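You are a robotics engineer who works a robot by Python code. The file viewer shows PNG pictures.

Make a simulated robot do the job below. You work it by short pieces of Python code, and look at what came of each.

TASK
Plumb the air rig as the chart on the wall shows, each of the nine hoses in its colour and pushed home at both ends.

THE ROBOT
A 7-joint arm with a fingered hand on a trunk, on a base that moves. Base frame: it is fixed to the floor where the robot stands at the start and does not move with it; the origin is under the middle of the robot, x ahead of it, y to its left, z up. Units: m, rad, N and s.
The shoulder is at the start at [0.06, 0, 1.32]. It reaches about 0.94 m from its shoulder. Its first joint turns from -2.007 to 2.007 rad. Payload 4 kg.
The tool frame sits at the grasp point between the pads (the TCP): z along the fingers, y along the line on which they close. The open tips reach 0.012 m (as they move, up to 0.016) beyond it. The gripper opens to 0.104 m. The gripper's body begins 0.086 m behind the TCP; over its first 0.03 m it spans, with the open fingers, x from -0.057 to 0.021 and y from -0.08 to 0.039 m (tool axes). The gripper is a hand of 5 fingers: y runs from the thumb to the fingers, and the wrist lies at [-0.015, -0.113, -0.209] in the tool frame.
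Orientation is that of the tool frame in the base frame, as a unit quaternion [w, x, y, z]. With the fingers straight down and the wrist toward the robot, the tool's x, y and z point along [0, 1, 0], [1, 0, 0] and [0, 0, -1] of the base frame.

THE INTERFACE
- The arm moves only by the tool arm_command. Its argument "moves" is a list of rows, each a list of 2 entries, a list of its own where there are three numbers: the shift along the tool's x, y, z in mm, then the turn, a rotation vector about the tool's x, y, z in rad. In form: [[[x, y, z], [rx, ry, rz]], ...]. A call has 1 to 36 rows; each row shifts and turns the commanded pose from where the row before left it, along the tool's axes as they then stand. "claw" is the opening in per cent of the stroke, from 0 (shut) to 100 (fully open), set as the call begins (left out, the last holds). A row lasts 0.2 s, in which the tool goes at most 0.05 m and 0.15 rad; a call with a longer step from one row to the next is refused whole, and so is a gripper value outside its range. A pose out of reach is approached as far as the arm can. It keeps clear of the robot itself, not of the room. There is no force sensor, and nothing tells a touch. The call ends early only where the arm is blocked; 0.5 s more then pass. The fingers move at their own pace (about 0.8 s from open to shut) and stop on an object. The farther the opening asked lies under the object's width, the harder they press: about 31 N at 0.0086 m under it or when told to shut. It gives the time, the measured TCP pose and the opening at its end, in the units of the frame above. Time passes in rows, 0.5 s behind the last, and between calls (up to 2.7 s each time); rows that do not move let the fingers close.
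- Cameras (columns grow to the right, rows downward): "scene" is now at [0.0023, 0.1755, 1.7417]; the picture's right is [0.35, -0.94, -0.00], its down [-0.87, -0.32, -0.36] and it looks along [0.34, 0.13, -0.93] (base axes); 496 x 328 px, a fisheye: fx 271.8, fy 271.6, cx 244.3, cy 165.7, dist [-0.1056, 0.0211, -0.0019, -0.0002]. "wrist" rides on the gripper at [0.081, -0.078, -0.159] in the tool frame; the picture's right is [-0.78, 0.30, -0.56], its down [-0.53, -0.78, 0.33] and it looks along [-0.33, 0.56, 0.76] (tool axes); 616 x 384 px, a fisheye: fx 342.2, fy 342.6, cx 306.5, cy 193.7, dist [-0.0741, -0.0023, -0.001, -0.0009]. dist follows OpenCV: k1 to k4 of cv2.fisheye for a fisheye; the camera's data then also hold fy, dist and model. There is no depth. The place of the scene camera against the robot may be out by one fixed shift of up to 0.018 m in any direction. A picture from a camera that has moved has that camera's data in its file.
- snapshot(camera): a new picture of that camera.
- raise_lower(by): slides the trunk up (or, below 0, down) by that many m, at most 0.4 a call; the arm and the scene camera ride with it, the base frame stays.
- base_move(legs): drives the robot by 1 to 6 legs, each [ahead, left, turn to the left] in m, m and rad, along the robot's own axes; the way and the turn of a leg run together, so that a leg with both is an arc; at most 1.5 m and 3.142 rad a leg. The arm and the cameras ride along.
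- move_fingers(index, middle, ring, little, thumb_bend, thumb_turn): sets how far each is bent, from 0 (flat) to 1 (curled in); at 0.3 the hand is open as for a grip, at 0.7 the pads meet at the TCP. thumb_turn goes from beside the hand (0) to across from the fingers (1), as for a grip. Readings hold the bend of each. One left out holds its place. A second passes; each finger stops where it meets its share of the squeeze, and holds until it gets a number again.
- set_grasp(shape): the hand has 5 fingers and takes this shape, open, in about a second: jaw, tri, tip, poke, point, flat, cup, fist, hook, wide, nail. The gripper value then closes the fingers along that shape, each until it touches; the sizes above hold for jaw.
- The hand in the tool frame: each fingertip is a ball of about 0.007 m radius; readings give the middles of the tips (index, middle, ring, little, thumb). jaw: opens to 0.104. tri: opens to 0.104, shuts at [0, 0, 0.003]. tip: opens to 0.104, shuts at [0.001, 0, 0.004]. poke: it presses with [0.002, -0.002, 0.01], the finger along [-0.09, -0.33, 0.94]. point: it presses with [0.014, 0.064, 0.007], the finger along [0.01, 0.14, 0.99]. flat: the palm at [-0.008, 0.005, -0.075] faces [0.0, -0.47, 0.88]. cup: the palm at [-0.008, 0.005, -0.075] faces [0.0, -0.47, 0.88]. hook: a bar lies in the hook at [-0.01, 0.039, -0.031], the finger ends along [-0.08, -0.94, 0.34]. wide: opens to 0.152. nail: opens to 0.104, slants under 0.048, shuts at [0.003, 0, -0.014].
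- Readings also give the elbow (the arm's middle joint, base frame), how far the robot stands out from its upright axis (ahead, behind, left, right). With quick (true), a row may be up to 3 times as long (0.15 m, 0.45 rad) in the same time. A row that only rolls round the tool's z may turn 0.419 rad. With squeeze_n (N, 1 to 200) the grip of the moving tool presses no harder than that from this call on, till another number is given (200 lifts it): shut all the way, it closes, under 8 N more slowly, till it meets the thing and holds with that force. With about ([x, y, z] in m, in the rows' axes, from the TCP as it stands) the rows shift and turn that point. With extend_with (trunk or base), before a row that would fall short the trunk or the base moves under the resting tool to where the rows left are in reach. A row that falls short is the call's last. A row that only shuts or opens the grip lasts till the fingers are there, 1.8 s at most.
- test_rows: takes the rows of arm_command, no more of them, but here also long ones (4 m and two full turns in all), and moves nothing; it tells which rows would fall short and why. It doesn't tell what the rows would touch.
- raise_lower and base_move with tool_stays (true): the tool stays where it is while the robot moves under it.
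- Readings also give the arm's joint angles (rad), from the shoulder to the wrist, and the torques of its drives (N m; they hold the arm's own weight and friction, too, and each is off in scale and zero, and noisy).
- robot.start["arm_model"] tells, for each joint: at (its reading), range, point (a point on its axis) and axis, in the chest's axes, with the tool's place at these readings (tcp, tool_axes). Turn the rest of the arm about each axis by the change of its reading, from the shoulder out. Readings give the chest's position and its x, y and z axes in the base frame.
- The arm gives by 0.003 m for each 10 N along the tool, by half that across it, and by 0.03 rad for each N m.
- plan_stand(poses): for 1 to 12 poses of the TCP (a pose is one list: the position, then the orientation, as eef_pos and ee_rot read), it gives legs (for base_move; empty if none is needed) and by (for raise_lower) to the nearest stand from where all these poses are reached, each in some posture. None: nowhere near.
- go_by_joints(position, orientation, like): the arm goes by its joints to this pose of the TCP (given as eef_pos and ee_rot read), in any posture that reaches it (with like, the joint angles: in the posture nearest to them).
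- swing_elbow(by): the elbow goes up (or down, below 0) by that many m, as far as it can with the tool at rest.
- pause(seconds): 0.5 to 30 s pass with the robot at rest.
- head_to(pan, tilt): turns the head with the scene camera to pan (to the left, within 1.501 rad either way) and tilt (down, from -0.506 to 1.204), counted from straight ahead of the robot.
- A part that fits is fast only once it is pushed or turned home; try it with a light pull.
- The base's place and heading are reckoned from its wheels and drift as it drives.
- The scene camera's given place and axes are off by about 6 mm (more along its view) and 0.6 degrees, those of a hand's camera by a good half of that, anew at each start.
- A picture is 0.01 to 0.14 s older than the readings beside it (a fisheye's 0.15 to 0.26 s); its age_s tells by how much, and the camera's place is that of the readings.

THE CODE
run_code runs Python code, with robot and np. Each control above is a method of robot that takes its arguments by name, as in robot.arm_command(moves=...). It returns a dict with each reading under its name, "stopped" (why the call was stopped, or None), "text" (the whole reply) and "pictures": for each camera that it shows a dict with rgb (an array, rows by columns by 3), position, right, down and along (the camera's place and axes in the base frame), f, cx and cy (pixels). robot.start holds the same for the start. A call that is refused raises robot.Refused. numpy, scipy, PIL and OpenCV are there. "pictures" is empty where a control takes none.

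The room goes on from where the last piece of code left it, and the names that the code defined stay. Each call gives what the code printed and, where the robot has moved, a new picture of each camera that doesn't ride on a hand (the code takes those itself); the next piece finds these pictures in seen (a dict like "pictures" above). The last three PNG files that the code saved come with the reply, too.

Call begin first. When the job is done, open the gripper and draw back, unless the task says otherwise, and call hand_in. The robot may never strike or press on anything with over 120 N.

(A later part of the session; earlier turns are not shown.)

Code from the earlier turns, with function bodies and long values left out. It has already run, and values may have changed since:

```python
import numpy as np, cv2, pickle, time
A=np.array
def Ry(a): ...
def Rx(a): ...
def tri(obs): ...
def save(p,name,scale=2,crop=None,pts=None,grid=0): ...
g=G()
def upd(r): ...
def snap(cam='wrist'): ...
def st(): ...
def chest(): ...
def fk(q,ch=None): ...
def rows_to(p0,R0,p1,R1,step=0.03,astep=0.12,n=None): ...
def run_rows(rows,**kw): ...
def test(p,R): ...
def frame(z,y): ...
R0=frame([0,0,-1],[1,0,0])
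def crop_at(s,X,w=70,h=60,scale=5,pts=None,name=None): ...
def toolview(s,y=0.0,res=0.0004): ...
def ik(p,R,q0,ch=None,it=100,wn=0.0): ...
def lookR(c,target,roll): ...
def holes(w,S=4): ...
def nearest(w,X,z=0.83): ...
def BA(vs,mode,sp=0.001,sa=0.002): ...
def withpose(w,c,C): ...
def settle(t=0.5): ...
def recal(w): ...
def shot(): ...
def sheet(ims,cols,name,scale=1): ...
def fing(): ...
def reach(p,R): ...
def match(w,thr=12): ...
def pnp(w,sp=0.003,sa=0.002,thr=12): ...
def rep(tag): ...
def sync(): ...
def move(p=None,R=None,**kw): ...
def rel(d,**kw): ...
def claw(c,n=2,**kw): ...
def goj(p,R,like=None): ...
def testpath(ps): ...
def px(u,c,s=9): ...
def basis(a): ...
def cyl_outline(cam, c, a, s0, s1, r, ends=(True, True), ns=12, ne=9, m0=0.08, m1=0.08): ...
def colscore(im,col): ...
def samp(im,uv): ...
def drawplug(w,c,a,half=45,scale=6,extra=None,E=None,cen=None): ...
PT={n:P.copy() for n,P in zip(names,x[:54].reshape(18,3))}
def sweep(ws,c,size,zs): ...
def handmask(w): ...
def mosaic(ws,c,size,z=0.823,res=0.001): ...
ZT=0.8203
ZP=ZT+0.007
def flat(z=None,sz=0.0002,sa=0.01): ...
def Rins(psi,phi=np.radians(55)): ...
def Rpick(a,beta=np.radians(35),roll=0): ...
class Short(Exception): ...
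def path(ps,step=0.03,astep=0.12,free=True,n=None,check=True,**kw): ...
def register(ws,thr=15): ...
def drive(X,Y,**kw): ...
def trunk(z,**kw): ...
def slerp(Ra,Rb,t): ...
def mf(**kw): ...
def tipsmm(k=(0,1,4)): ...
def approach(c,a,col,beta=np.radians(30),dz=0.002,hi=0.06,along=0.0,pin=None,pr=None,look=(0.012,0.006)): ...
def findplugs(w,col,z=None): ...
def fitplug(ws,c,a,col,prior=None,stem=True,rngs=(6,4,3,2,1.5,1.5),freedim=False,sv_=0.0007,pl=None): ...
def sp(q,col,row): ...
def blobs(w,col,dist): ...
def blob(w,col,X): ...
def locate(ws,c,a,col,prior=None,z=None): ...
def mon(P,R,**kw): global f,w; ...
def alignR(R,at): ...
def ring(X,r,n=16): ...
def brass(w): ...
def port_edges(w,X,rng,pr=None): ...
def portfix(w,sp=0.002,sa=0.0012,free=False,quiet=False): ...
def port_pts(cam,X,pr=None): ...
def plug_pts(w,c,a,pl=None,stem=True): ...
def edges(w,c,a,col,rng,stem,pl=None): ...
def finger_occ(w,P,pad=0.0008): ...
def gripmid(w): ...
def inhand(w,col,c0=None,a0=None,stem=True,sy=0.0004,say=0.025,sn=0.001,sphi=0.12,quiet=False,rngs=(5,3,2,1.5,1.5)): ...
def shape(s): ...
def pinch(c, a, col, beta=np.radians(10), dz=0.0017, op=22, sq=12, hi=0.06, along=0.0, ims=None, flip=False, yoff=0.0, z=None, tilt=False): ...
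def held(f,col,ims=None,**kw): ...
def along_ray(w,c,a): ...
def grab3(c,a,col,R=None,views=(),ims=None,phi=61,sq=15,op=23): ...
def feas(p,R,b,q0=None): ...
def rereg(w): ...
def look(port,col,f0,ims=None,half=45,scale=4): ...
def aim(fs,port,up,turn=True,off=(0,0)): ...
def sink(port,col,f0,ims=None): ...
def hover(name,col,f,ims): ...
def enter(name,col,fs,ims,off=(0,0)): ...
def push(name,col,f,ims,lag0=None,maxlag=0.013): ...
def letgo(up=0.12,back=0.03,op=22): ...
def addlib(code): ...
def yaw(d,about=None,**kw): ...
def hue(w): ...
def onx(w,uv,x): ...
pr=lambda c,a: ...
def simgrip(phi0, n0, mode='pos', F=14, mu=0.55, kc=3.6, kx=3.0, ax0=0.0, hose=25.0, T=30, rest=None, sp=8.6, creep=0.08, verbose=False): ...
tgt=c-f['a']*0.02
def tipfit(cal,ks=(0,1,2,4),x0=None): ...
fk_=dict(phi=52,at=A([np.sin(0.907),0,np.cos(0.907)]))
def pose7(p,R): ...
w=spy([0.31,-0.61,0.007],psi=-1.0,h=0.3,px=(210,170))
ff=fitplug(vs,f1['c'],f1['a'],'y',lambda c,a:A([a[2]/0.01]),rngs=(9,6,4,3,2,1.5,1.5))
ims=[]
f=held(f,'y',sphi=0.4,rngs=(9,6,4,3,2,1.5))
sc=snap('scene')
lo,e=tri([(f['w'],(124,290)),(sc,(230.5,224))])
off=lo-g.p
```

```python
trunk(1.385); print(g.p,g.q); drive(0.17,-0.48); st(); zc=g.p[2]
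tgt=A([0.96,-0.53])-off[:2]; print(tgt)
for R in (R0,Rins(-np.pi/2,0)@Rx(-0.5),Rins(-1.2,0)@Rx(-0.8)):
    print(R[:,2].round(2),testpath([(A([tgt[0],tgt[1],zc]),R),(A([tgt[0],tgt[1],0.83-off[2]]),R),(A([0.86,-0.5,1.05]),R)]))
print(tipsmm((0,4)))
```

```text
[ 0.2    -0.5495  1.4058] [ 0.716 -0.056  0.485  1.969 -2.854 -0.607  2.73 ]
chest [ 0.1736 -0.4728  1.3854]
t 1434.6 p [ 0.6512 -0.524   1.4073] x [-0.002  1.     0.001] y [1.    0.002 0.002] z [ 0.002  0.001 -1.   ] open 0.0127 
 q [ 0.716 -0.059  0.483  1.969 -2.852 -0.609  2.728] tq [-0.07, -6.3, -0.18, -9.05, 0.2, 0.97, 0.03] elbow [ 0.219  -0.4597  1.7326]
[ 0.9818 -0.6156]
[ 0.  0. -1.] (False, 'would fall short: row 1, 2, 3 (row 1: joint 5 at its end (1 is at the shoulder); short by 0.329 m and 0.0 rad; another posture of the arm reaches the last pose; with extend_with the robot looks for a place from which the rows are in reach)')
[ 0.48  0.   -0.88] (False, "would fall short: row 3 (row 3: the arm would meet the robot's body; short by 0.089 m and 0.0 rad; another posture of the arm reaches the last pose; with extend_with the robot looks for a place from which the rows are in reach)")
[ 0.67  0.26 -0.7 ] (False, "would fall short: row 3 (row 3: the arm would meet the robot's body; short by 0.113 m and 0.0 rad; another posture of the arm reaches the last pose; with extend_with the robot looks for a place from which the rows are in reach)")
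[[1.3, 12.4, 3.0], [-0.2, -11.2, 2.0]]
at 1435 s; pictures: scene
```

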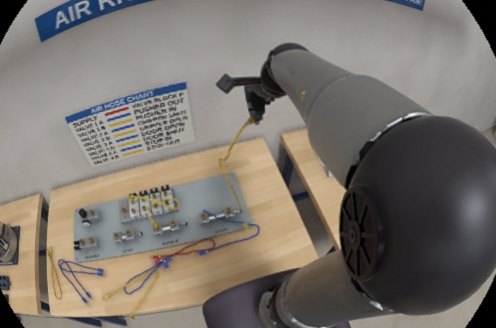

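```python
R=Rins(-np.pi/2,0)@Rx(-0.5); move(A([0.96,-0.58,zc]),R,step=0.02); settle(1.5); trunk(1.2); print(g.q,tipsmm((0,4)))
w=shot(); sc=snap('scene'); sheet([w,sc],2,'a.png',1.5)
for P_ in ([0.92,-0.55,1.1],[0.88,-0.5,1.0],[0.85,-0.47,0.9]):
    print([testpath([(A(P_),Rr)])[0] for Rr in (R,R0,Rins(-1.0,0.3),Rins(-2.0,0.3),Rins(-2.0,-0.3))])
```

```text
Traceback (most recent call last):
  File "code161", line 1, in <module>
    R=Rins(-np.pi/2,0)@Rx(-0.5); move(A([0.96,-0.58,zc]),R,step=0.02); settle(1.5); trunk(1.2); print(g.q,tipsmm((0,4)))
                                 ~~~~^^^^^^^^^^^^^^^^^^^^^^^^^^^^^^^^
Short: would fall short: row 1 (row 1: joint 5 at its end (1 is at the shoulder); short by 0.292 m and 0.454 rad; another posture of the arm reaches the last pose; with extend_with the robot looks for a place from which the rows are in reach)
at 1439 s; pictures: scene
```

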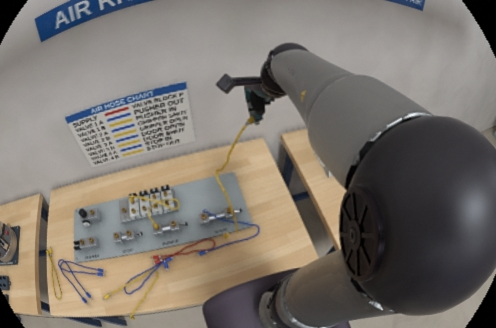

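```python
R=Rins(-np.pi/2,0)@Rx(-0.4); P_=A([0.80,-0.56,1.40]); ps=postures(P_,R)
for m,q in ps: print(round(m,2),q.round(2))
q=min(ps,key=lambda t:np.abs(t[1][:4]-g.q[:4]).sum()+3*(t[0]<0.6))[1]; goj(P_,R,q); print(g.q,tipsmm((0,4))); settle(1.0)
Rd=Rins(-np.pi/2,0.1)@Rx(-0.2)
ps=[(A([0.95,-0.58,1.38]),R),(A([0.95,-0.58,1.22]),R)]; print(testpath(ps)); path(ps,step=0.015); trunk(1.27)
w=shot(); sc=snap('scene'); sheet([w,sc],2,'a.png',1.5); print(g.p,g.q,tipsmm((0,4)))
```

```text
1.35 [-0.29  0.32 -0.66  1.83 -1.51 -0.4   1.51]
1.22 [ 0.74  0.31  0.56  1.83  1.2   0.09 -1.43]
1.11 [ 0.53  0.28  0.31  1.83 -1.75 -0.15  1.56]
1.05 [ 0.9   0.35  0.78  1.83  0.35  0.04 -0.64]
0.99 [ 0.96  0.37  0.85  1.83 -0.46  0.04  0.15]
Traceback (most recent call last):
  File "code162", line 3, in <module>
    q=min(ps,key=lambda t:np.abs(t[1][:4]-g.q[:4]).sum()+3*(t[0]<0.6))[1]; goj(P_,R,q); print(g.q,tipsmm((0,4))); settle(1.0)
                                                                           ~~~^^^^^^^^
Refused: it found no way there; nothing moved
at 1442 s; pictures: scene
```

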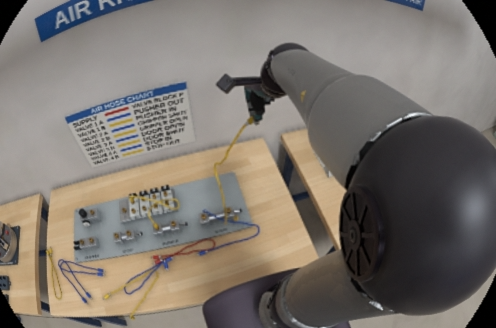

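```python
found=[]
for P_ in ([0.98,-0.615,1.40],[0.95,-0.62,1.36],[0.92,-0.62,1.38]):
    for R in (Rins(-np.pi/2,0)@Rx(-0.5),Rins(-1.2,0)@Rx(-0.8),Rins(-1.9,0)@Rx(-0.5)):
        if testpath([(A(P_),R)])[0]: found.append((A(P_),R)); print(P_,R[:,2].round(2))
P_,R=found[0]; move(P_,R,step=0.02); settle(1.5); print(g.q); trunk(1.2); print(g.p,tipsmm((0,4)))
w=shot(); sc=snap('scene'); sheet([w,sc],2,'a.png',1.5)
```

```text
[0.98, -0.615, 1.4] [ 0.48  0.   -0.88]
[0.98, -0.615, 1.4] [ 0.67  0.26 -0.7 ]
[0.95, -0.62, 1.36] [ 0.48  0.   -0.88]
[0.95, -0.62, 1.36] [ 0.67  0.26 -0.7 ]
[0.92, -0.62, 1.38] [ 0.48  0.   -0.88]
[0.92, -0.62, 1.38] [ 0.67  0.26 -0.7 ]
[ 0.412  0.75   0.237  1.161 -2.304 -0.204  2.063]
[ 0.9823 -0.6134  1.2157] [[1.2, 12.2, 3.0], [0.7, -12.0, 1.9]]
at 1458 s; pictures: scene, a.png
```

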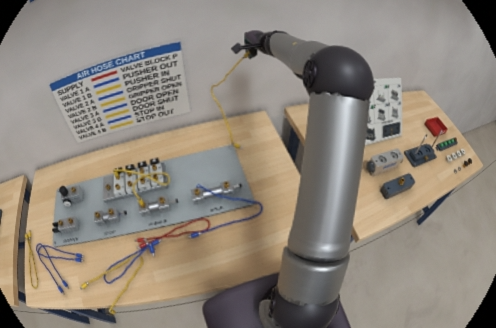

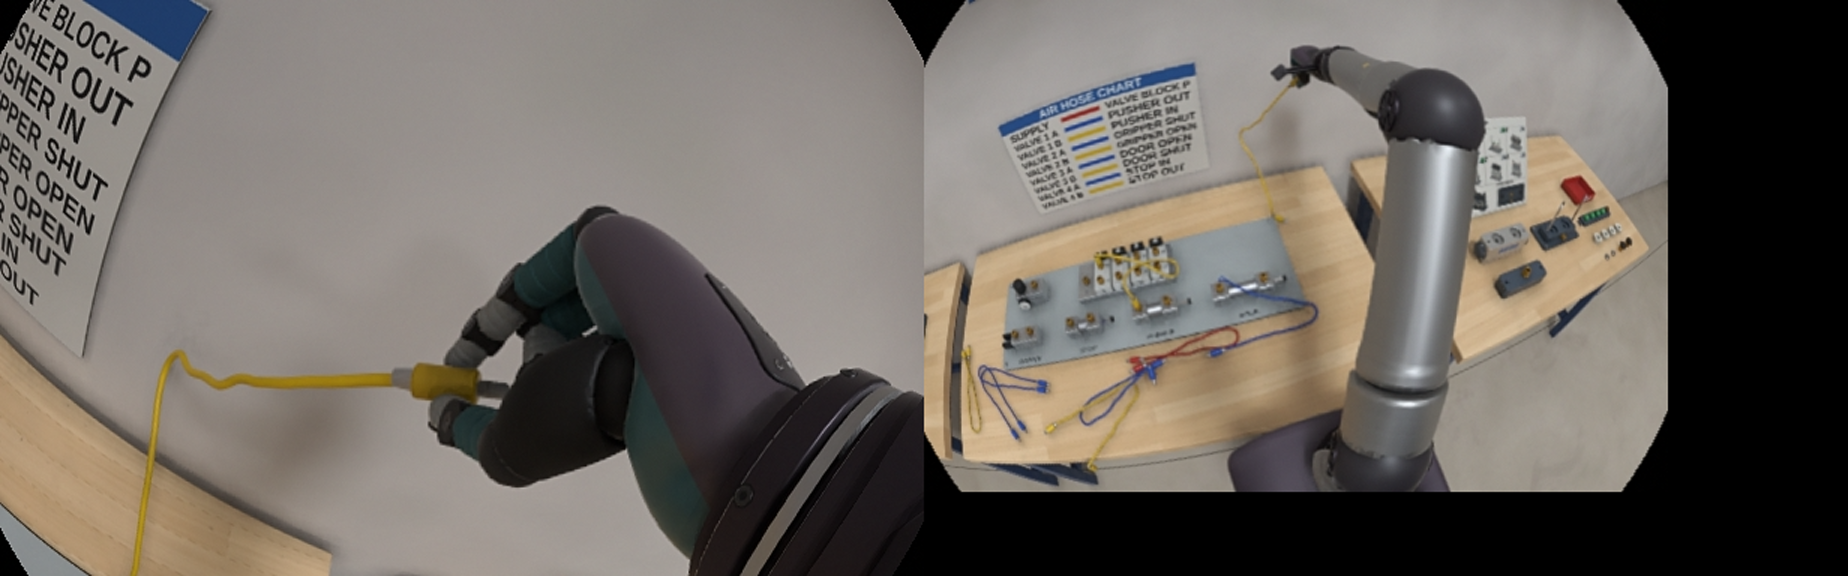

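```python
done=False
for R2 in (R0,Rins(-np.pi/2,0)@Rx(-0.25),Rins(-1.9,0),Rins(-1.2,0),R):
    ps=[(A([0.93,-0.59,1.05]),slerp(g.cR,R2,0.5)),(A([0.87,-0.585,0.90]),R2),(A([0.865,-0.585,0.845]),R2)]
    ok,t=testpath(ps); print(ok,t[:120])
    if ok: path(ps,step=0.015); done=True; break
if done:
    claw(25,3); rel([0,0,0.1]); print(g.q); w=shot(); sc=snap('scene'); sheet([w,sc],2,'a.png',1.5)
```

```text
True every row is in reach
[ 0.236  0.949  0.     1.421 -2.334 -0.197  2.157]
at 1469 s; pictures: scene, a.png
```

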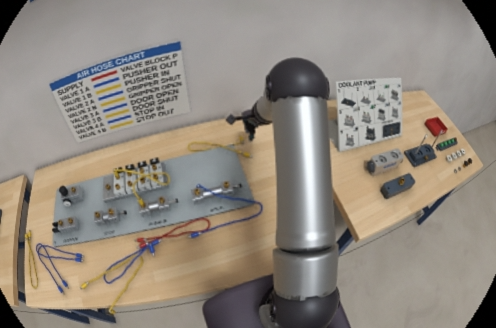

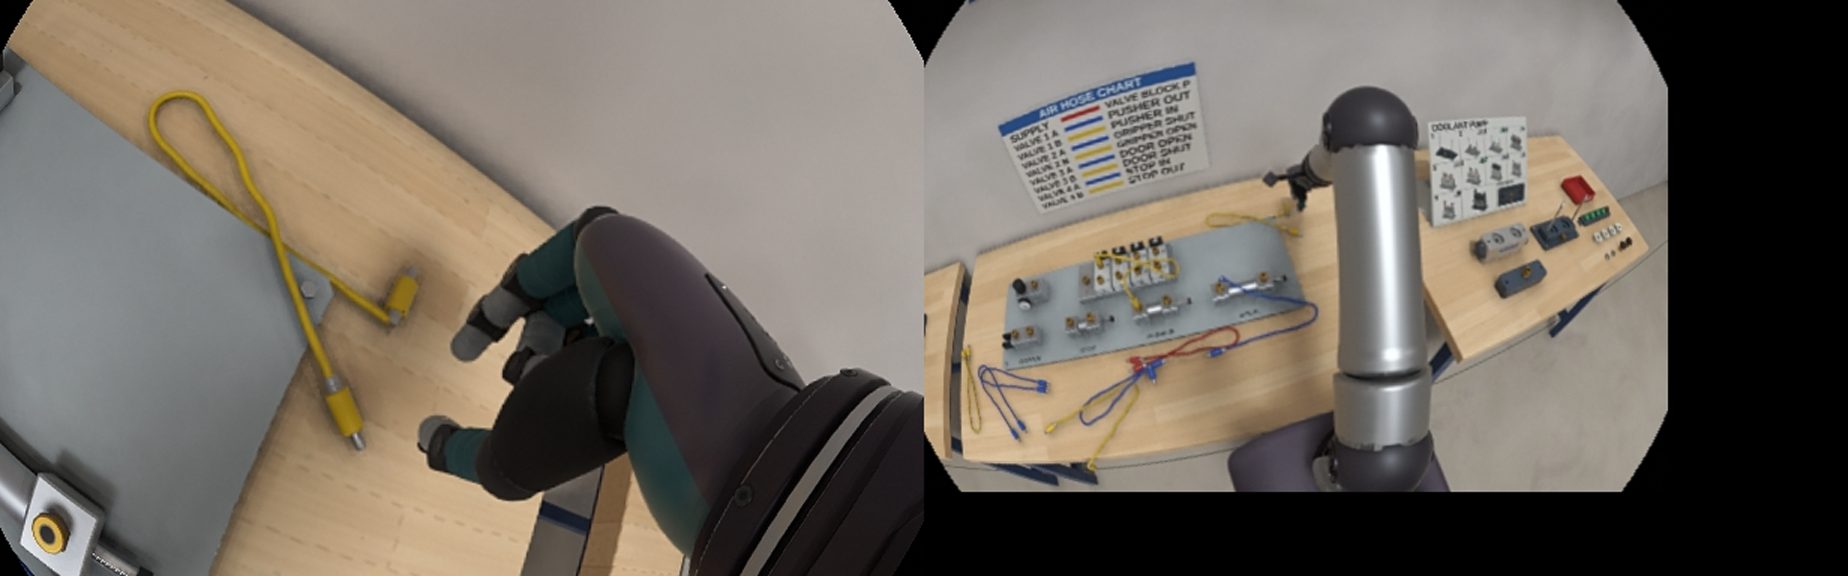

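```python
addlib('''
def goodpose(p,R,pref=None):
    ps=postures(A(p,float),R); pref=A([0.0,1.2,0.0,1.6,-0.3,-0.7,-0.3]) if pref is None else A(pref)
    for m,q in sorted(ps,key=lambda t:np.abs(t[1]-pref)[[0,2,4,6]].sum()):
        try: goj(A(p,float),R,q); print('posture',g.q.round(2)); return
        except robot.Refused as e: print('refused',q.round(2))
def regall(X=0.74,Y=-0.12,h=1.17,psi=-0.9):
    w1=over(X,Y,h,psi); w2=over(X,Y-0.14,h,psi); register([w1,w2],thr=22); w3=shot(); q=portfix(w3); return w3
''')
fly([0.68,-0.45,1.08],R0); trunk(1.27); goodpose([0.62,-0.4,1.08],Rins(-1.0,0.2)); drive(0.13,-0.33)
w3=regall(); wa=spy([0.62,-0.45,ZP],psi=-1.3,h=0.36,px=(200,150)); sheet([w3,topview(wa,[0.62,-0.43],(0.42,0.36),0.0007)],2,'a.png',1.3)
```

```text
posture [ 0.26  0.37  0.42  2.33  0.04 -0.18 -0.59]
chest [ 0.1341 -0.319   1.2703]
register [5, 6] [-3.3 -3.1 -0.9 -2.8] cost 10.4
portfix 43 44 [-0.  -0.4 -0.  -0.   0.   0.2] sd [0.2 0.2 2. ]
at 1489 s; pictures: scene, a.png
```

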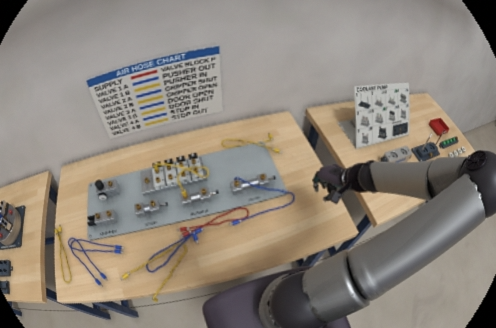

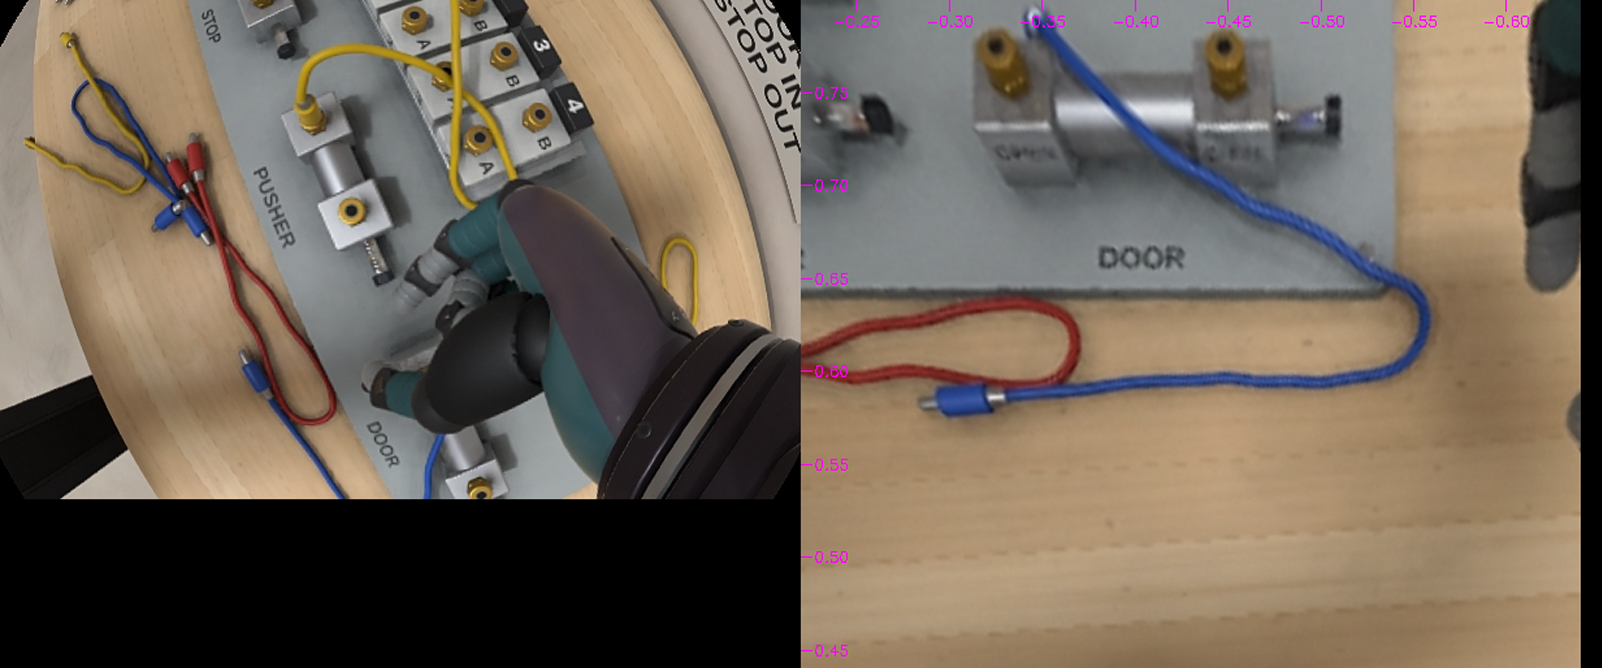

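```python
shape('tip'); claw(2.5,3,squeeze_n=200); R=Rins(-1.6,0.0); zt=ZT+0.0075+0.0038+0.0008
fly([0.618,-0.525,0.90],R); move([0.618,-0.525,zt+0.004],R,step=0.015); move([0.618,-0.525,zt],R,step=0.003,free=False); tq0=A(g.last['joint torques']); print(g.p)
for P_ in ([0.60,-0.56],[0.54,-0.60],[0.47,-0.655]):
    move([P_[0],P_[1],g.cp[2]],R,step=0.012,free=False); print(g.p,force(tq0).round(1))
rel([0.008,0.008,0.0]); rel([0,0,0.06]); claw(22,2)
wa=spy([0.55,-0.5,ZP],psi=-1.3,h=0.36,px=(200,150)); sheet([topview(wa,[0.58,-0.5],(0.42,0.40),0.0007)],1,'a.png',1.2)
```

```text
[ 0.6176 -0.5262  0.8324]
[ 0.6017 -0.56    0.8312] [-1.6 -0.9  1.4]
[ 0.5406 -0.6001  0.8309] [-3.2  0.1  1. ]
[ 0.4687 -0.6544  0.8343] [-1.3  0.5  2.2]
at 1506 s; pictures: scene, a.png
```

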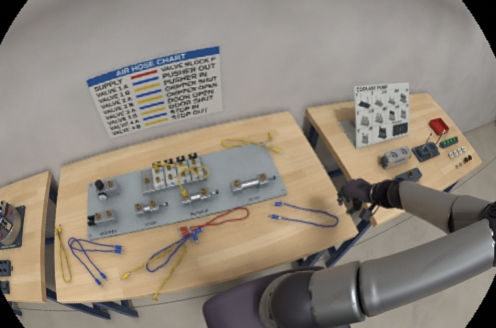

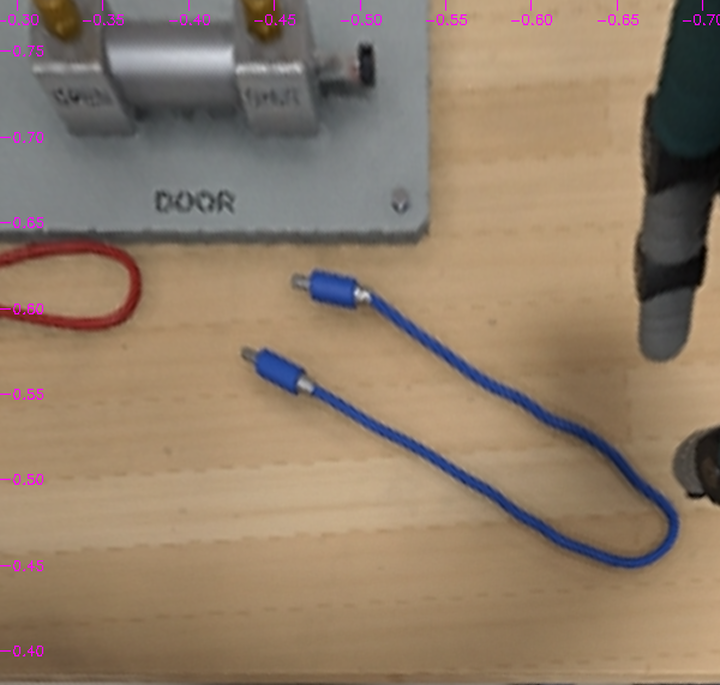

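```python
addlib('''
def look(port,col,f0,ims=None,half=40,scale=4.5,sp=0.0015,rngs=(5,3,2,1.5),search=False):
    w=portfix(shot(),sp=sp,quiet=True); f=inhand(w,col,f0['ct'],f0['at'],quiet=True,rngs=rngs,sphi=0.25)
    def good(f): return f['n']>=22 and samp(csmap(w,col),proj(w,A([f['c']+f['a']*s for s in (-0.006,0,0.006,0.009)]))[None]).mean()>0.25
    if search or not good(f) or f['rms']>0.4:
        ph=int(np.degrees(np.arctan2(f0['at'][0],f0['at'][2]))); f=findphi(w,col,f0,range(ph-30,ph+46,15))
    tip=f['c']+f['a']*(PL['h']+PL['lt']); e=tip-port
    d=unit((port-w['position'])*[1,1,0]); l=np.cross([0,0,1],d); f['e']=e; f['d']=d; f['l']=l; f['w']=w; f['lag']=g.cp-w['tp']; f['t']=g.last['t']; f['tz']=w['tp'][2]-port[2]; g.f=f
    r=unit(tip-w['position']); f['ray']=r; f['e0']=e-r*e[2]/min(r[2],-0.05); f['tq']=A(g.last['joint torques'])
    print('%.0f d %.1f l %.1f up %.1f tz %.1f | tilt %.0f %.0f | n %.1f'%(f['t'],e@d*1000,e@l*1000,e[2]*1000,f['tz']*1000,np.degrees(f['a']@d),np.degrees(f['a']@l),f['noff']*1000),'phi %.0f'%f['phi'],'fit',f['n'],w['nfix'],'| lag',(f['lag']*1000).round(1),f['tq'][1])
    if ims is not None: ims.append(drawplug(w,f['c'],f['a'],half,scale,extra=ring(port,0.004,10),cen=port+[0,0,0.012]))
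    if not good(f): save(w,'b.png',1.5); raise Short('plug fit lost %s'%tipsmm())
    return f
def findplug(w,c,a,col,z=None):
    z=ZP if z is None else z; c=A([c[0],c[1],z]); f=fitplug([w],c,unit([a[0],a[1],0]),col,flat(z),rngs=(8,6,4,3,2,1.5)); print('found',f['c'],f['a'].round(2),f['n'],round(f['rms'],2)); return f
''')
fb=findplug(wa,[0.563,-0.453],[0.5,0.86],'b'); c,a=fb['c'],fb['a']
Rp=Rpick(a,np.radians(38)); pI,RI=inspose('PO',fk_,-0.6,0.014)
print(testpath([(c+[0,0,0.05],Rp),(c,Rp),(c+[0,0,0.05],Rp),(pI+[0,0,0.03],RI),(pI,RI)]))
ims=[]; f=pinch0(c,a,'b',beta=38,dz=0.0008,ims=ims,zmin=0.93); print(g.last['joint torques'],g.q)
claw(6,3,squeeze_n=200); f=held(f,'b',ims,sphi=0.03)
pI,RI=inspose('PO',f,-0.6,0.016); path([(g.cp+[0,0,0.05],None),(pI+[-0.03,-0.03,0.02],RI),(pI,RI)],step=0.025,astep=0.12)
try: f=look(PT['PO'],'b',f,ims,rngs=(9,6,4,3,2,1.5),search=True)
finally: sheet(ims,4,'a.png'); save(g.f['w'],'b.png',1.3)
```

```text
found [ 0.5614 -0.4549  0.8273] [0.47 0.88 0.01] 57 0.09
(True, 'every row is in reach')
plug [ 0.5606 -0.4539  0.8272] [ 0.474  0.88  -0.01 ] 43 0.14 off [-10.1  -1.6  12.6]
plug [ 0.561  -0.4546  0.8272] [ 0.468  0.884 -0.007] 52 0.14 off [-4.3  1.   5.7]
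plug [ 0.5614 -0.4533  0.8273] [ 0.467  0.884 -0.004] 55 0.1 off [-1.7  0.2  2.9]
plug [ 0.5601 -0.4541  0.8272] [ 0.472  0.881 -0.014] 54 0.16 off [ 0.1 -1.2  0.4]
[0.58, -12.96, 5.58, 4.59, -0.25, 0.51, -0.09] [ 1.778  1.868  0.829  1.901  0.129 -0.218 -1.267]
1517 c [-0.5 -1.2  6. ] ay -0.027 phi 50.5 n 3.2 tip [19.  -1.8 22.1] d [12.4 45.4 12.2] fit 44 44 0.08 [[2.0, 10.8, 4.1], [-7.6, -1.9, -58.5], [0.7, -12.9, 2.9]]
1523 c [ 1.8 -0.5  4.2] ay -0.001 phi 50.8 n -0.3 tip [21.4 -0.5 20.2] d [10.7 34.2 10.7] fit 9 11 0.39 [[0.7, 10.2, 3.9], [-7.7, -3.0, -47.5], [0.2, -11.2, 3.2]]
1523 d -1.6 l 1.2 up 19.2 tz 48.6 | tilt 0 1 | n -0.3 phi 51 fit 9 95 | lag [-0.6  1.3 -2.9] -16.78
Traceback (most recent call last):
  File "code167", line 23, in <module>
    try: f=look(PT['PO'],'b',f,ims,rngs=(9,6,4,3,2,1.5),search=True)
           ~~~~^^^^^^^^^^^^^^^^^^^^^^^^^^^^^^^^^^^^^^^^^^^^^^^^^^^^^
Short: plug fit lost [[0.7, 10.2, 3.9], [-7.7, -3.0, -47.5], [0.2, -11.2, 3.2]]
at 1523 s; pictures: scene, a.png, b.png
```

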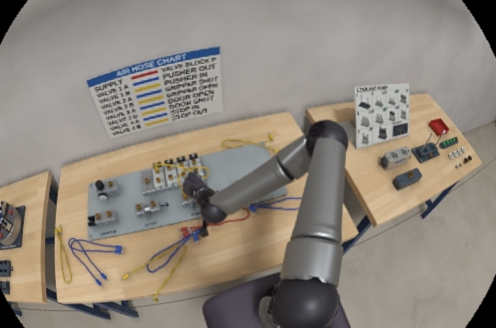

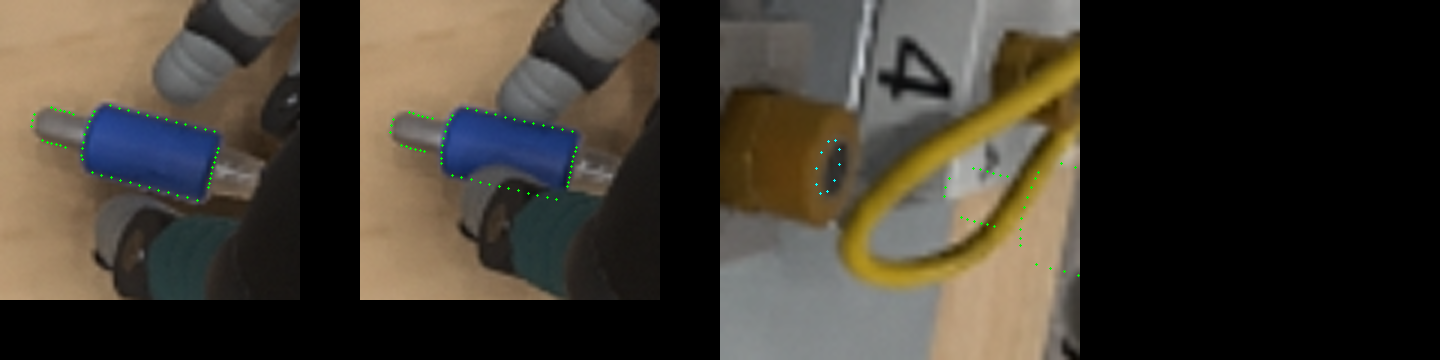

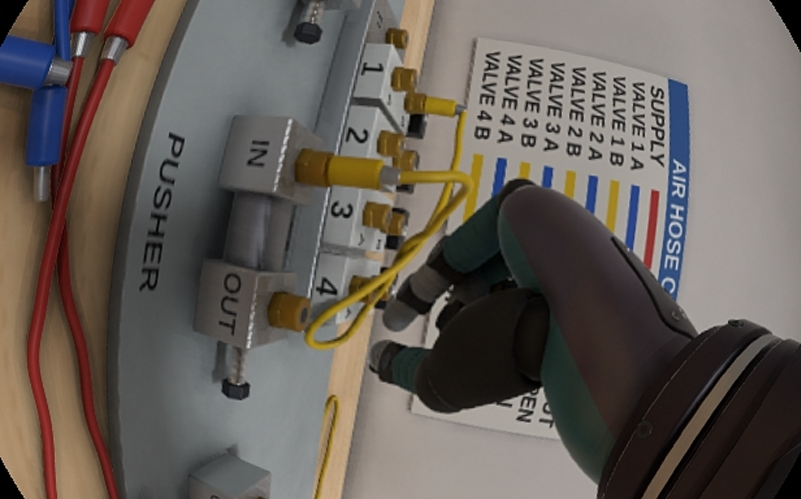

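```python
addlib('''
def touchdown(maxd=0.009,step=0.001,thr=1.6,clear=0.0016):
    T=[]; 
    for k in range(int(maxd/step)):
        rel([0,0,-step],free=False,check=False); T.append(A(g.last['joint torques']))
        if k>=2:
            F=force(np.mean(T[1:-1][-3:][:2],0) if k>2 else T[1])
            if F[2]<-thr:
                over_=-F[2]*0.0005; rel([0,0,over_+clear],free=False,check=False); print('touch after %d mm, F %.1f, z %.4f'%(k+1,F[2],g.p[2])); return True
    print('no touch',g.p); return False
def pinch0(c,a,col,beta=38,op=21,hi=0.05,along=0.0,ims=None,flip=False,z=None,zmin=None,touch=True):
    c=A(c,float); a=unit(A(a,float)*[1,1,0]); sg=-1 if flip else 1; z=ZP if z is None else z; ims=[] if ims is None else ims; c[2]=z; beta=np.radians(beta)
    R=Rpick(sg*a,beta); p=c+a*along-R@PINT
    fly(p+[0,0,hi],R,zmin); shape('tip'); claw(op,3); move(p+[0,0,0.016],R,step=0.02); pr=flat(z)
    for k in range(2):
        w=shot(); f=fitplug([w],c,a,col,pr,rngs=(8,6,4,3,2,1.5))
        if f['n']<20 or np.linalg.norm(f['c']-c)>0.012: sheet(ims+[drawplug(w,f['c'],f['a'],50,3),w],3,'a.png'); raise Short('bad fit %d'%f['n'])
        c=f['c'].copy(); c[2]=z; a=unit(f['a']*[1,1,0]); R=Rpick(sg*a,beta); p=c+a*along-R@PINT
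        if k==0: move(p+[0,0,0.008],R,step=0.01)
        else: e=p+[0,0,0.0055]-w['tp']; move(g.cp+e,R@w['tR'].T@g.cR,step=0.003,free=False,check=False)
    touchdown(0.011)
    for k in range(2):
        w=shot(); gm=w['tp']+w['tR']@PINT; f=fitplug([w],c,a,col,flat(gm[2]-0.0005),rngs=(6,4,3,2,1.5)); ct=w['tR'].T@(f['c']+f['a']*along-w['tp'])-PINT; print('off',(ct*1000).round(1),'dz %.1f'%((gm[2]-z)*1000),f['n'])
        if k or (abs(ct[1])<0.0018 and abs(ct@(w['tR'].T@a))<0.003): break
        e=(w['tR']@ct)*[1,1,0]; p=g.cp+e*0.9; path([(g.cp+[0,0,0.002],None),(p+[0,0,0.002],None),(p-[0,0,0.0016],None),(p,None)],free=False,check=False)
    ims.append(drawplug(w,f['c'],f['a'],50,3)); at=R.T@a; return dict(ct=PINT-at*along,at=at,c=c,a=a,phi=np.degrees(np.arctan2(at[0],at[2])),tipt=PINT+at*(0.0253-along))
''')
rel([-0.03,0,0.06]); claw(22,2); wa=spy([0.58,-0.42,ZP],psi=-1.1,h=0.36,px=(200,150)); sheet([topview(wa,[0.58,-0.46],(0.46,0.40),0.0007)],1,'a.png',1.2)
```

```text
at 1529 s; pictures: scene, a.png
```

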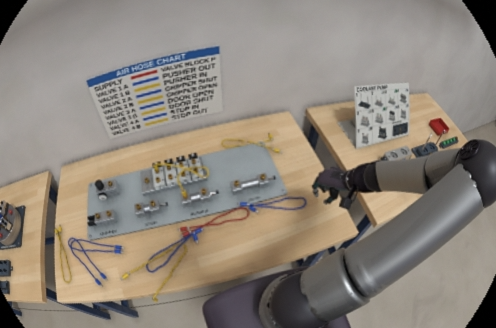

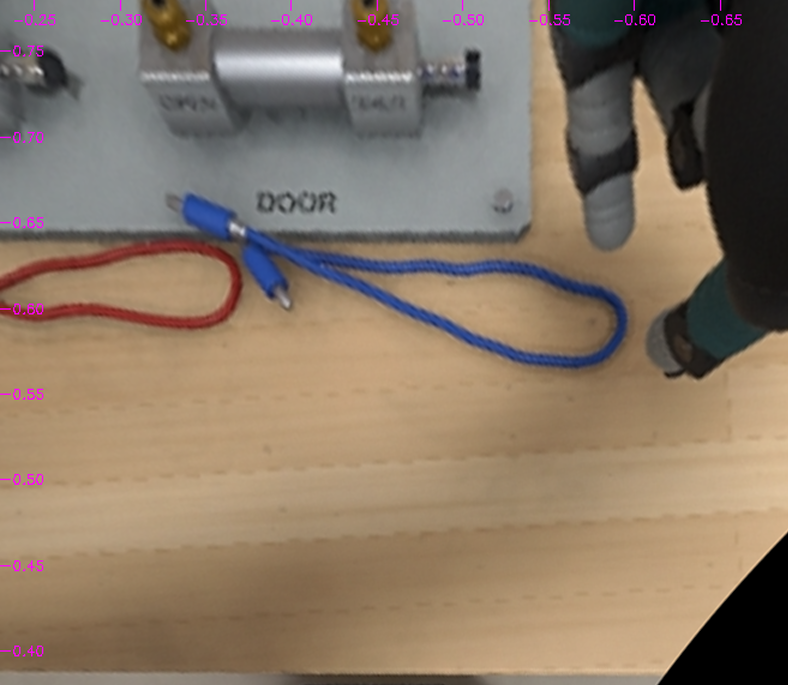

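```python
import os
src=open('lib.py').read()
import re
def showdef(name):
    ms=list(re.finditer(r'^def '+name+r'\(.*?(?=^\S)',src+'\nX',flags=re.S|re.M))
    print(ms[-1].group(0) if ms else name+' ??')
for n in ['pinch0','touchdown','held','inhand','findphi','inspose','Rpick','Rins','Rgrab']: showdef(n)
```

```text
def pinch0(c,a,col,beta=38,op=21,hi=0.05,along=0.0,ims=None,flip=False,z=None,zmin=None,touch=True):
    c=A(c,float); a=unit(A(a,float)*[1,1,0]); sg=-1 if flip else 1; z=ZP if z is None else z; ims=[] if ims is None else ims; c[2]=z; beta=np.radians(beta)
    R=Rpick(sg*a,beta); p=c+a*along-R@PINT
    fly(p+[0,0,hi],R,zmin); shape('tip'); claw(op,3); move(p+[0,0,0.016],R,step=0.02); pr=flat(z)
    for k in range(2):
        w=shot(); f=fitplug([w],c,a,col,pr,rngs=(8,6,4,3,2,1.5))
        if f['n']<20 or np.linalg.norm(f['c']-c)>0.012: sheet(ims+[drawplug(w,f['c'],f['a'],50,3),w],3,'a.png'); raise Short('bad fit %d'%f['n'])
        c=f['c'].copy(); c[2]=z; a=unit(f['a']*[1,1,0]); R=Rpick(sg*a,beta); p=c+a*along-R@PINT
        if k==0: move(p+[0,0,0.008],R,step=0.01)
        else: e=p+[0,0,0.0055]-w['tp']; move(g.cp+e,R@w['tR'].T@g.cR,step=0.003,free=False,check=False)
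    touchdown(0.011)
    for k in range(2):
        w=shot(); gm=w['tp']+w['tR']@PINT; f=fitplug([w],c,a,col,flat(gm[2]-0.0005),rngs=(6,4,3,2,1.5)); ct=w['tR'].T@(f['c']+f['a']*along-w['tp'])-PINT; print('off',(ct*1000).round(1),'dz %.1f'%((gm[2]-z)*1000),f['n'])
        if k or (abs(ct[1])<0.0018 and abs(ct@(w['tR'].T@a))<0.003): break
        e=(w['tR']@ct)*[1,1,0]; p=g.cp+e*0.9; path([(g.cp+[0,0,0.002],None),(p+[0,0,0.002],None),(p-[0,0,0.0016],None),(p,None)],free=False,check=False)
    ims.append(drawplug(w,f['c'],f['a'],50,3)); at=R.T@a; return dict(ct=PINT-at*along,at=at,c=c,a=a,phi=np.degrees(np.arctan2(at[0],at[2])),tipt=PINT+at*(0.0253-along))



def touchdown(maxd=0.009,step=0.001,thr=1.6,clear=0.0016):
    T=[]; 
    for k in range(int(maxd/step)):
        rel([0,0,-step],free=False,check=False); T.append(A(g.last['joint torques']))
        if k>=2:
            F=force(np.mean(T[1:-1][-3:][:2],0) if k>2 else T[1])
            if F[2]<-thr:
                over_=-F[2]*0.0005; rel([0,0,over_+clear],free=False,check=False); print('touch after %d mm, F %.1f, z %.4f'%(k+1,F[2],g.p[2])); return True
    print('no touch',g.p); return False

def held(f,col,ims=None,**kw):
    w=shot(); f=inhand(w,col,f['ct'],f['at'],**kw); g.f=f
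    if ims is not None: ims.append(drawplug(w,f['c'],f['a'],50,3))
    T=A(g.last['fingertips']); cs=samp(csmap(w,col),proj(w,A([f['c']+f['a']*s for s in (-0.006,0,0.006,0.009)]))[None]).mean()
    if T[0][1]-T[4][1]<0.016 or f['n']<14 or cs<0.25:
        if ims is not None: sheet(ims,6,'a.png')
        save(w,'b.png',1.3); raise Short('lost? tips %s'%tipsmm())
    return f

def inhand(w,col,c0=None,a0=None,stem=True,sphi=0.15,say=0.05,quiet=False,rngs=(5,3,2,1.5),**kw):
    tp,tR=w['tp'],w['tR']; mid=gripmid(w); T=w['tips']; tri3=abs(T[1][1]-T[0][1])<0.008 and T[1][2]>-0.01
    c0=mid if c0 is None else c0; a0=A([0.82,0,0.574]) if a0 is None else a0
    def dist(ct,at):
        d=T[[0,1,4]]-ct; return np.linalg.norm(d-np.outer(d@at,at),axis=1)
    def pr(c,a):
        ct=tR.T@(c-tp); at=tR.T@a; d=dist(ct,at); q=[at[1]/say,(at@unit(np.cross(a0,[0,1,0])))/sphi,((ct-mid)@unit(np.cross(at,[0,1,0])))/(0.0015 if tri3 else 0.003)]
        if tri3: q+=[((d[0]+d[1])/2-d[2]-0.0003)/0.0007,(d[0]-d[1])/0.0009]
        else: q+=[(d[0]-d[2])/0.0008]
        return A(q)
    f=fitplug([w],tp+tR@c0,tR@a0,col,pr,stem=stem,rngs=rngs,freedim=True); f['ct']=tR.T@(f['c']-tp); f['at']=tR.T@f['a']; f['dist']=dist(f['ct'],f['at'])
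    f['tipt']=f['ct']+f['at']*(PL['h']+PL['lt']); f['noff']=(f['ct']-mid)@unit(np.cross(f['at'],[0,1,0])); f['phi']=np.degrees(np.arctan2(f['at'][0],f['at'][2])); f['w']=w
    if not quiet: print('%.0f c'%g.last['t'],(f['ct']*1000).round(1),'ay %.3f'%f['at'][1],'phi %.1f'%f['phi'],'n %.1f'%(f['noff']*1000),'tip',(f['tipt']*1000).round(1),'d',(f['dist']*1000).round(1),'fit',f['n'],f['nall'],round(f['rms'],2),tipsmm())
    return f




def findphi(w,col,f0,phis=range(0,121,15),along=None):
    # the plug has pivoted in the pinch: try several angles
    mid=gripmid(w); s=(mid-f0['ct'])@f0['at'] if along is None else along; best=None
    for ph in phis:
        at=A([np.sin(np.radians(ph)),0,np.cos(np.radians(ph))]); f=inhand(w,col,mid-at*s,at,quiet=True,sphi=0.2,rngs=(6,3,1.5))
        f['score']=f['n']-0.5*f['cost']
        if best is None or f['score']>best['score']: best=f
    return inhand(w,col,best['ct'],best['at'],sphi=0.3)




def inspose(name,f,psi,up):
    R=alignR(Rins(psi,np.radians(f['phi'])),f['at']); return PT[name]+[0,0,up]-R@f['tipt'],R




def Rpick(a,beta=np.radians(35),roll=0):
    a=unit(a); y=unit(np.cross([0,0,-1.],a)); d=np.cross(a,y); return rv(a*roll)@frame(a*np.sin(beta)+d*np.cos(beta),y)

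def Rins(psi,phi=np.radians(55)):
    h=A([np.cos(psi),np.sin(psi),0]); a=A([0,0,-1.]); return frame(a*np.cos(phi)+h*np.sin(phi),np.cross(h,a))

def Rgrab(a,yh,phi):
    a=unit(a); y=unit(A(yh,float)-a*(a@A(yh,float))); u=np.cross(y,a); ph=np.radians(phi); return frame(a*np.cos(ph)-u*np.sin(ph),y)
at 1529 s; pictures: none, as the robot has not moved
```

```python
for n in ['look','aim','enter2','seat','goto_plug','give','force','gaps','levelview','portfix','findplug','fit2','views2','spy','over','goodpose','fly','yaw']: showdef(n)
```

```text
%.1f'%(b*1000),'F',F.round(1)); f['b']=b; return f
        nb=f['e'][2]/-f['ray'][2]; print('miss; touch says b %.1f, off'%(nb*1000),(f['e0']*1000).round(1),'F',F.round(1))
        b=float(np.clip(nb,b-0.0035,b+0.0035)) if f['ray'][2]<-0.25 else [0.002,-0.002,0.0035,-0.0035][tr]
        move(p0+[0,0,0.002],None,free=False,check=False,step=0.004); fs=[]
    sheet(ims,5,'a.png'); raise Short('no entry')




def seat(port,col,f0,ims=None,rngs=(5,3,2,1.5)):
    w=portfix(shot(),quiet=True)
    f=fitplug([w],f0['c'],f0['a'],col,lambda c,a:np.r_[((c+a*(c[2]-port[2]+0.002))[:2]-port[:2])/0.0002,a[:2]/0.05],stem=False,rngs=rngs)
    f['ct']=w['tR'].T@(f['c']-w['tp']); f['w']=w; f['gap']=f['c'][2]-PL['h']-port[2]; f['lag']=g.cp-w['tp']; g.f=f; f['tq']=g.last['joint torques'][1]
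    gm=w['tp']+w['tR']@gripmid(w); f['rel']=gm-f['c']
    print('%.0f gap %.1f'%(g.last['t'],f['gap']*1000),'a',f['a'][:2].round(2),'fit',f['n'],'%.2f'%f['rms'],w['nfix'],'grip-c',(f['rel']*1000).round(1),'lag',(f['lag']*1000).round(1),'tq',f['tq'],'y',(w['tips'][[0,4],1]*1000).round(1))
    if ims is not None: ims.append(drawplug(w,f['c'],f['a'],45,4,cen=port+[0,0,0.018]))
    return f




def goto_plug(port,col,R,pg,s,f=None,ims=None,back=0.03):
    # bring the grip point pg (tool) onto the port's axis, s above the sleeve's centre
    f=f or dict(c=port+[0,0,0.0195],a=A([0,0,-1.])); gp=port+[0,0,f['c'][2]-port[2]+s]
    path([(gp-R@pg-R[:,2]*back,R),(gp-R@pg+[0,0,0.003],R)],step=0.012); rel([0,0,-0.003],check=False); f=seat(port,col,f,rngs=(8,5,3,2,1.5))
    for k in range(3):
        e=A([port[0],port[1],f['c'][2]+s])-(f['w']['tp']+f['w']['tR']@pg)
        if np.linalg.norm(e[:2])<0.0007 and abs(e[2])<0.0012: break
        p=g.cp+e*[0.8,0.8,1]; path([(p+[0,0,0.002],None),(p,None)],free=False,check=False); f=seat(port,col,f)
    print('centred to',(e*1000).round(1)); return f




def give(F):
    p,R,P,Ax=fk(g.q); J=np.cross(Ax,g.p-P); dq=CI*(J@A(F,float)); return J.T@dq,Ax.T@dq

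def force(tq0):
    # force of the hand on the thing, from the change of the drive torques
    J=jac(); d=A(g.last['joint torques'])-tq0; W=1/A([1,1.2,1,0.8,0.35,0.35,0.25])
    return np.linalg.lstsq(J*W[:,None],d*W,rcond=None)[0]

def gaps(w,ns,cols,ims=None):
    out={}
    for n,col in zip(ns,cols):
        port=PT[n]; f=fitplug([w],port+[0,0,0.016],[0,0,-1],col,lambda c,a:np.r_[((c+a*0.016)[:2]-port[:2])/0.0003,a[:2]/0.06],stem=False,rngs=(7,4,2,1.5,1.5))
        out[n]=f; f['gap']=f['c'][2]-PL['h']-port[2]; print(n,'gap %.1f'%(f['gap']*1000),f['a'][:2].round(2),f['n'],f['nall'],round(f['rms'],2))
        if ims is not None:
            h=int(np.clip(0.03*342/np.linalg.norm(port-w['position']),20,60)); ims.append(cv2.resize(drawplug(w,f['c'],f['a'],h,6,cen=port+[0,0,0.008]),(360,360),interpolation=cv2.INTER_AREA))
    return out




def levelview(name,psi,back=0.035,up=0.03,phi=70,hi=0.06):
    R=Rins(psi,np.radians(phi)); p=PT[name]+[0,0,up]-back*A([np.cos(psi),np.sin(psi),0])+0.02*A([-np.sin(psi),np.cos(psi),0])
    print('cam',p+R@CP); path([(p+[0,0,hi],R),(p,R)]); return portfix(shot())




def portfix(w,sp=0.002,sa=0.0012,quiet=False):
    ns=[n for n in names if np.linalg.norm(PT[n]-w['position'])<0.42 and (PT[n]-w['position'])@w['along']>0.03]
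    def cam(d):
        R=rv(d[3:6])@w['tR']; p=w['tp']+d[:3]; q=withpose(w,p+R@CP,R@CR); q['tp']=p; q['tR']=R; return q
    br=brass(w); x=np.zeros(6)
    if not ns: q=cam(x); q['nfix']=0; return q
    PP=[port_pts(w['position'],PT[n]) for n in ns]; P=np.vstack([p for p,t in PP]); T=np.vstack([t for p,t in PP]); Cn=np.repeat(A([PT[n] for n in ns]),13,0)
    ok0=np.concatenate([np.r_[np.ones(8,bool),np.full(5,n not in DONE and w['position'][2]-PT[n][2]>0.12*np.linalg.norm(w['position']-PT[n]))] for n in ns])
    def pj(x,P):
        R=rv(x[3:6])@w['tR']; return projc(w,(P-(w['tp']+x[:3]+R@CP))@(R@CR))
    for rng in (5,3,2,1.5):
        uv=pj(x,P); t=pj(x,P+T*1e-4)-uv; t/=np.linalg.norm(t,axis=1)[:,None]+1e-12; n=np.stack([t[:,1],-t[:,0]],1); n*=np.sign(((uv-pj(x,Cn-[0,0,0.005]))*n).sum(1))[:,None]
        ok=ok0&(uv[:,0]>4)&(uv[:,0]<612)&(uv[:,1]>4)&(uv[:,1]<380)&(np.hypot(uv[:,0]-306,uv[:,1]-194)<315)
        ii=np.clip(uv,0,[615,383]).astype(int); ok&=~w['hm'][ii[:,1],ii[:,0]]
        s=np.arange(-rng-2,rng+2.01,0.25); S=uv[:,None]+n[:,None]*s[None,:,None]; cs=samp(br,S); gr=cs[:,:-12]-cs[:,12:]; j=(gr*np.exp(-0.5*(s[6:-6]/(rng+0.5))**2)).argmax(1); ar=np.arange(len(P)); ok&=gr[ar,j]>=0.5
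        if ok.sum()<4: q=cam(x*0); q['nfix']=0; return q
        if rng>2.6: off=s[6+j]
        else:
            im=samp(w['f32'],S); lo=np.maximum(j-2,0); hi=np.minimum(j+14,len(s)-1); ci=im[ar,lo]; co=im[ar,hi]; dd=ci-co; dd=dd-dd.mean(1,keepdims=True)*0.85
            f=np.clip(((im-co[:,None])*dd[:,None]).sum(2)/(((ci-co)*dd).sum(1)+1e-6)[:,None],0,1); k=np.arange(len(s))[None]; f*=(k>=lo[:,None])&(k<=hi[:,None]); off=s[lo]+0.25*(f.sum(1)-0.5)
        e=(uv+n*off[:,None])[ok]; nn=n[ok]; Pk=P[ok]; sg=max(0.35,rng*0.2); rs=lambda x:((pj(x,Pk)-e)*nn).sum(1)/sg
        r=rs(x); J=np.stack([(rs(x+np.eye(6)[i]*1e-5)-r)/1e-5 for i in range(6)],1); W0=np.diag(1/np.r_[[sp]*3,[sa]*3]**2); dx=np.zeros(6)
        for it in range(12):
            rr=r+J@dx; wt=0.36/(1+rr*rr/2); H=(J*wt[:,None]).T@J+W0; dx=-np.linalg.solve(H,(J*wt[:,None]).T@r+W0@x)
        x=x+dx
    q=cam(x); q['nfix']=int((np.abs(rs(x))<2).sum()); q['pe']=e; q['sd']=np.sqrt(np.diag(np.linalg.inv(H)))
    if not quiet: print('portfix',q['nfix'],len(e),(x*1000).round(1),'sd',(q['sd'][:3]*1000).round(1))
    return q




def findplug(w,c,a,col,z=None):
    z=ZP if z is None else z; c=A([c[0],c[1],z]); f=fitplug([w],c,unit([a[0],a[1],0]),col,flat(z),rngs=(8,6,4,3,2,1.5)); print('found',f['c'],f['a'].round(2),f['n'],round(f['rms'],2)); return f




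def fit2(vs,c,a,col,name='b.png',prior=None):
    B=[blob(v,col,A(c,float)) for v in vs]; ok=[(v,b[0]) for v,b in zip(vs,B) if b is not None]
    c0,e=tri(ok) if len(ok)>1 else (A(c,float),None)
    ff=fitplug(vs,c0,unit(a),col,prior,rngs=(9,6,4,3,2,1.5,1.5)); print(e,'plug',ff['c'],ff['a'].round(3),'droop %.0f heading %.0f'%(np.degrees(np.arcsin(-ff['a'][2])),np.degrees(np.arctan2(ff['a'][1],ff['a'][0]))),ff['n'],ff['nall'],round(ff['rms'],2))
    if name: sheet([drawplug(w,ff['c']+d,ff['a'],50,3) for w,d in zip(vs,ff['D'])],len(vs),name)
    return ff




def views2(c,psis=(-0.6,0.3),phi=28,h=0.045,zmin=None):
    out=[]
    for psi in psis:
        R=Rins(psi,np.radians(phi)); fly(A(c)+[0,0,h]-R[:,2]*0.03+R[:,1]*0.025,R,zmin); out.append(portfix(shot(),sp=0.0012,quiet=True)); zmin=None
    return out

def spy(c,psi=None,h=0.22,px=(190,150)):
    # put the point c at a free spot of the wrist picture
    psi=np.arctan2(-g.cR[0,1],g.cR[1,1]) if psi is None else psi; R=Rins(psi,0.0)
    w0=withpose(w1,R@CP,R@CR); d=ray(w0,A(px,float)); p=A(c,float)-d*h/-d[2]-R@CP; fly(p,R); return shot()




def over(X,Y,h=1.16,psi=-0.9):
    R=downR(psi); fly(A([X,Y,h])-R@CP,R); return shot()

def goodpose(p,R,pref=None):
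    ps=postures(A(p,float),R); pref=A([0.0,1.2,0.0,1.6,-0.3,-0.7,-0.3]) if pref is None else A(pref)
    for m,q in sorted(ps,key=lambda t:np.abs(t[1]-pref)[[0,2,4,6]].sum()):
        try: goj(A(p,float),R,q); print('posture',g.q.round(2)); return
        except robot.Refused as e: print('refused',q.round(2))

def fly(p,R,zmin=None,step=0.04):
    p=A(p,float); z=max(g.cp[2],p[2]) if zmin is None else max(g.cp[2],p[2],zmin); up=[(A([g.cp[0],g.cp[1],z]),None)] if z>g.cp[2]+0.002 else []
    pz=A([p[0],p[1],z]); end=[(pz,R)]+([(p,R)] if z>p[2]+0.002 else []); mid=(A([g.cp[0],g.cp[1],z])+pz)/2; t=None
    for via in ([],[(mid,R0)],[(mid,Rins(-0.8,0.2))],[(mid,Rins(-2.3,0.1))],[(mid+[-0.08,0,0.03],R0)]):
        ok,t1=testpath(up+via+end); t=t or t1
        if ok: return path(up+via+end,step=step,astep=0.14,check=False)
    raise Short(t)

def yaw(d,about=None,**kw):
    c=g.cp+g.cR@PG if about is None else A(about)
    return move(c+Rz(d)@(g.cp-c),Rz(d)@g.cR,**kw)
at 1529 s; pictures: none, as the robot has not moved
```

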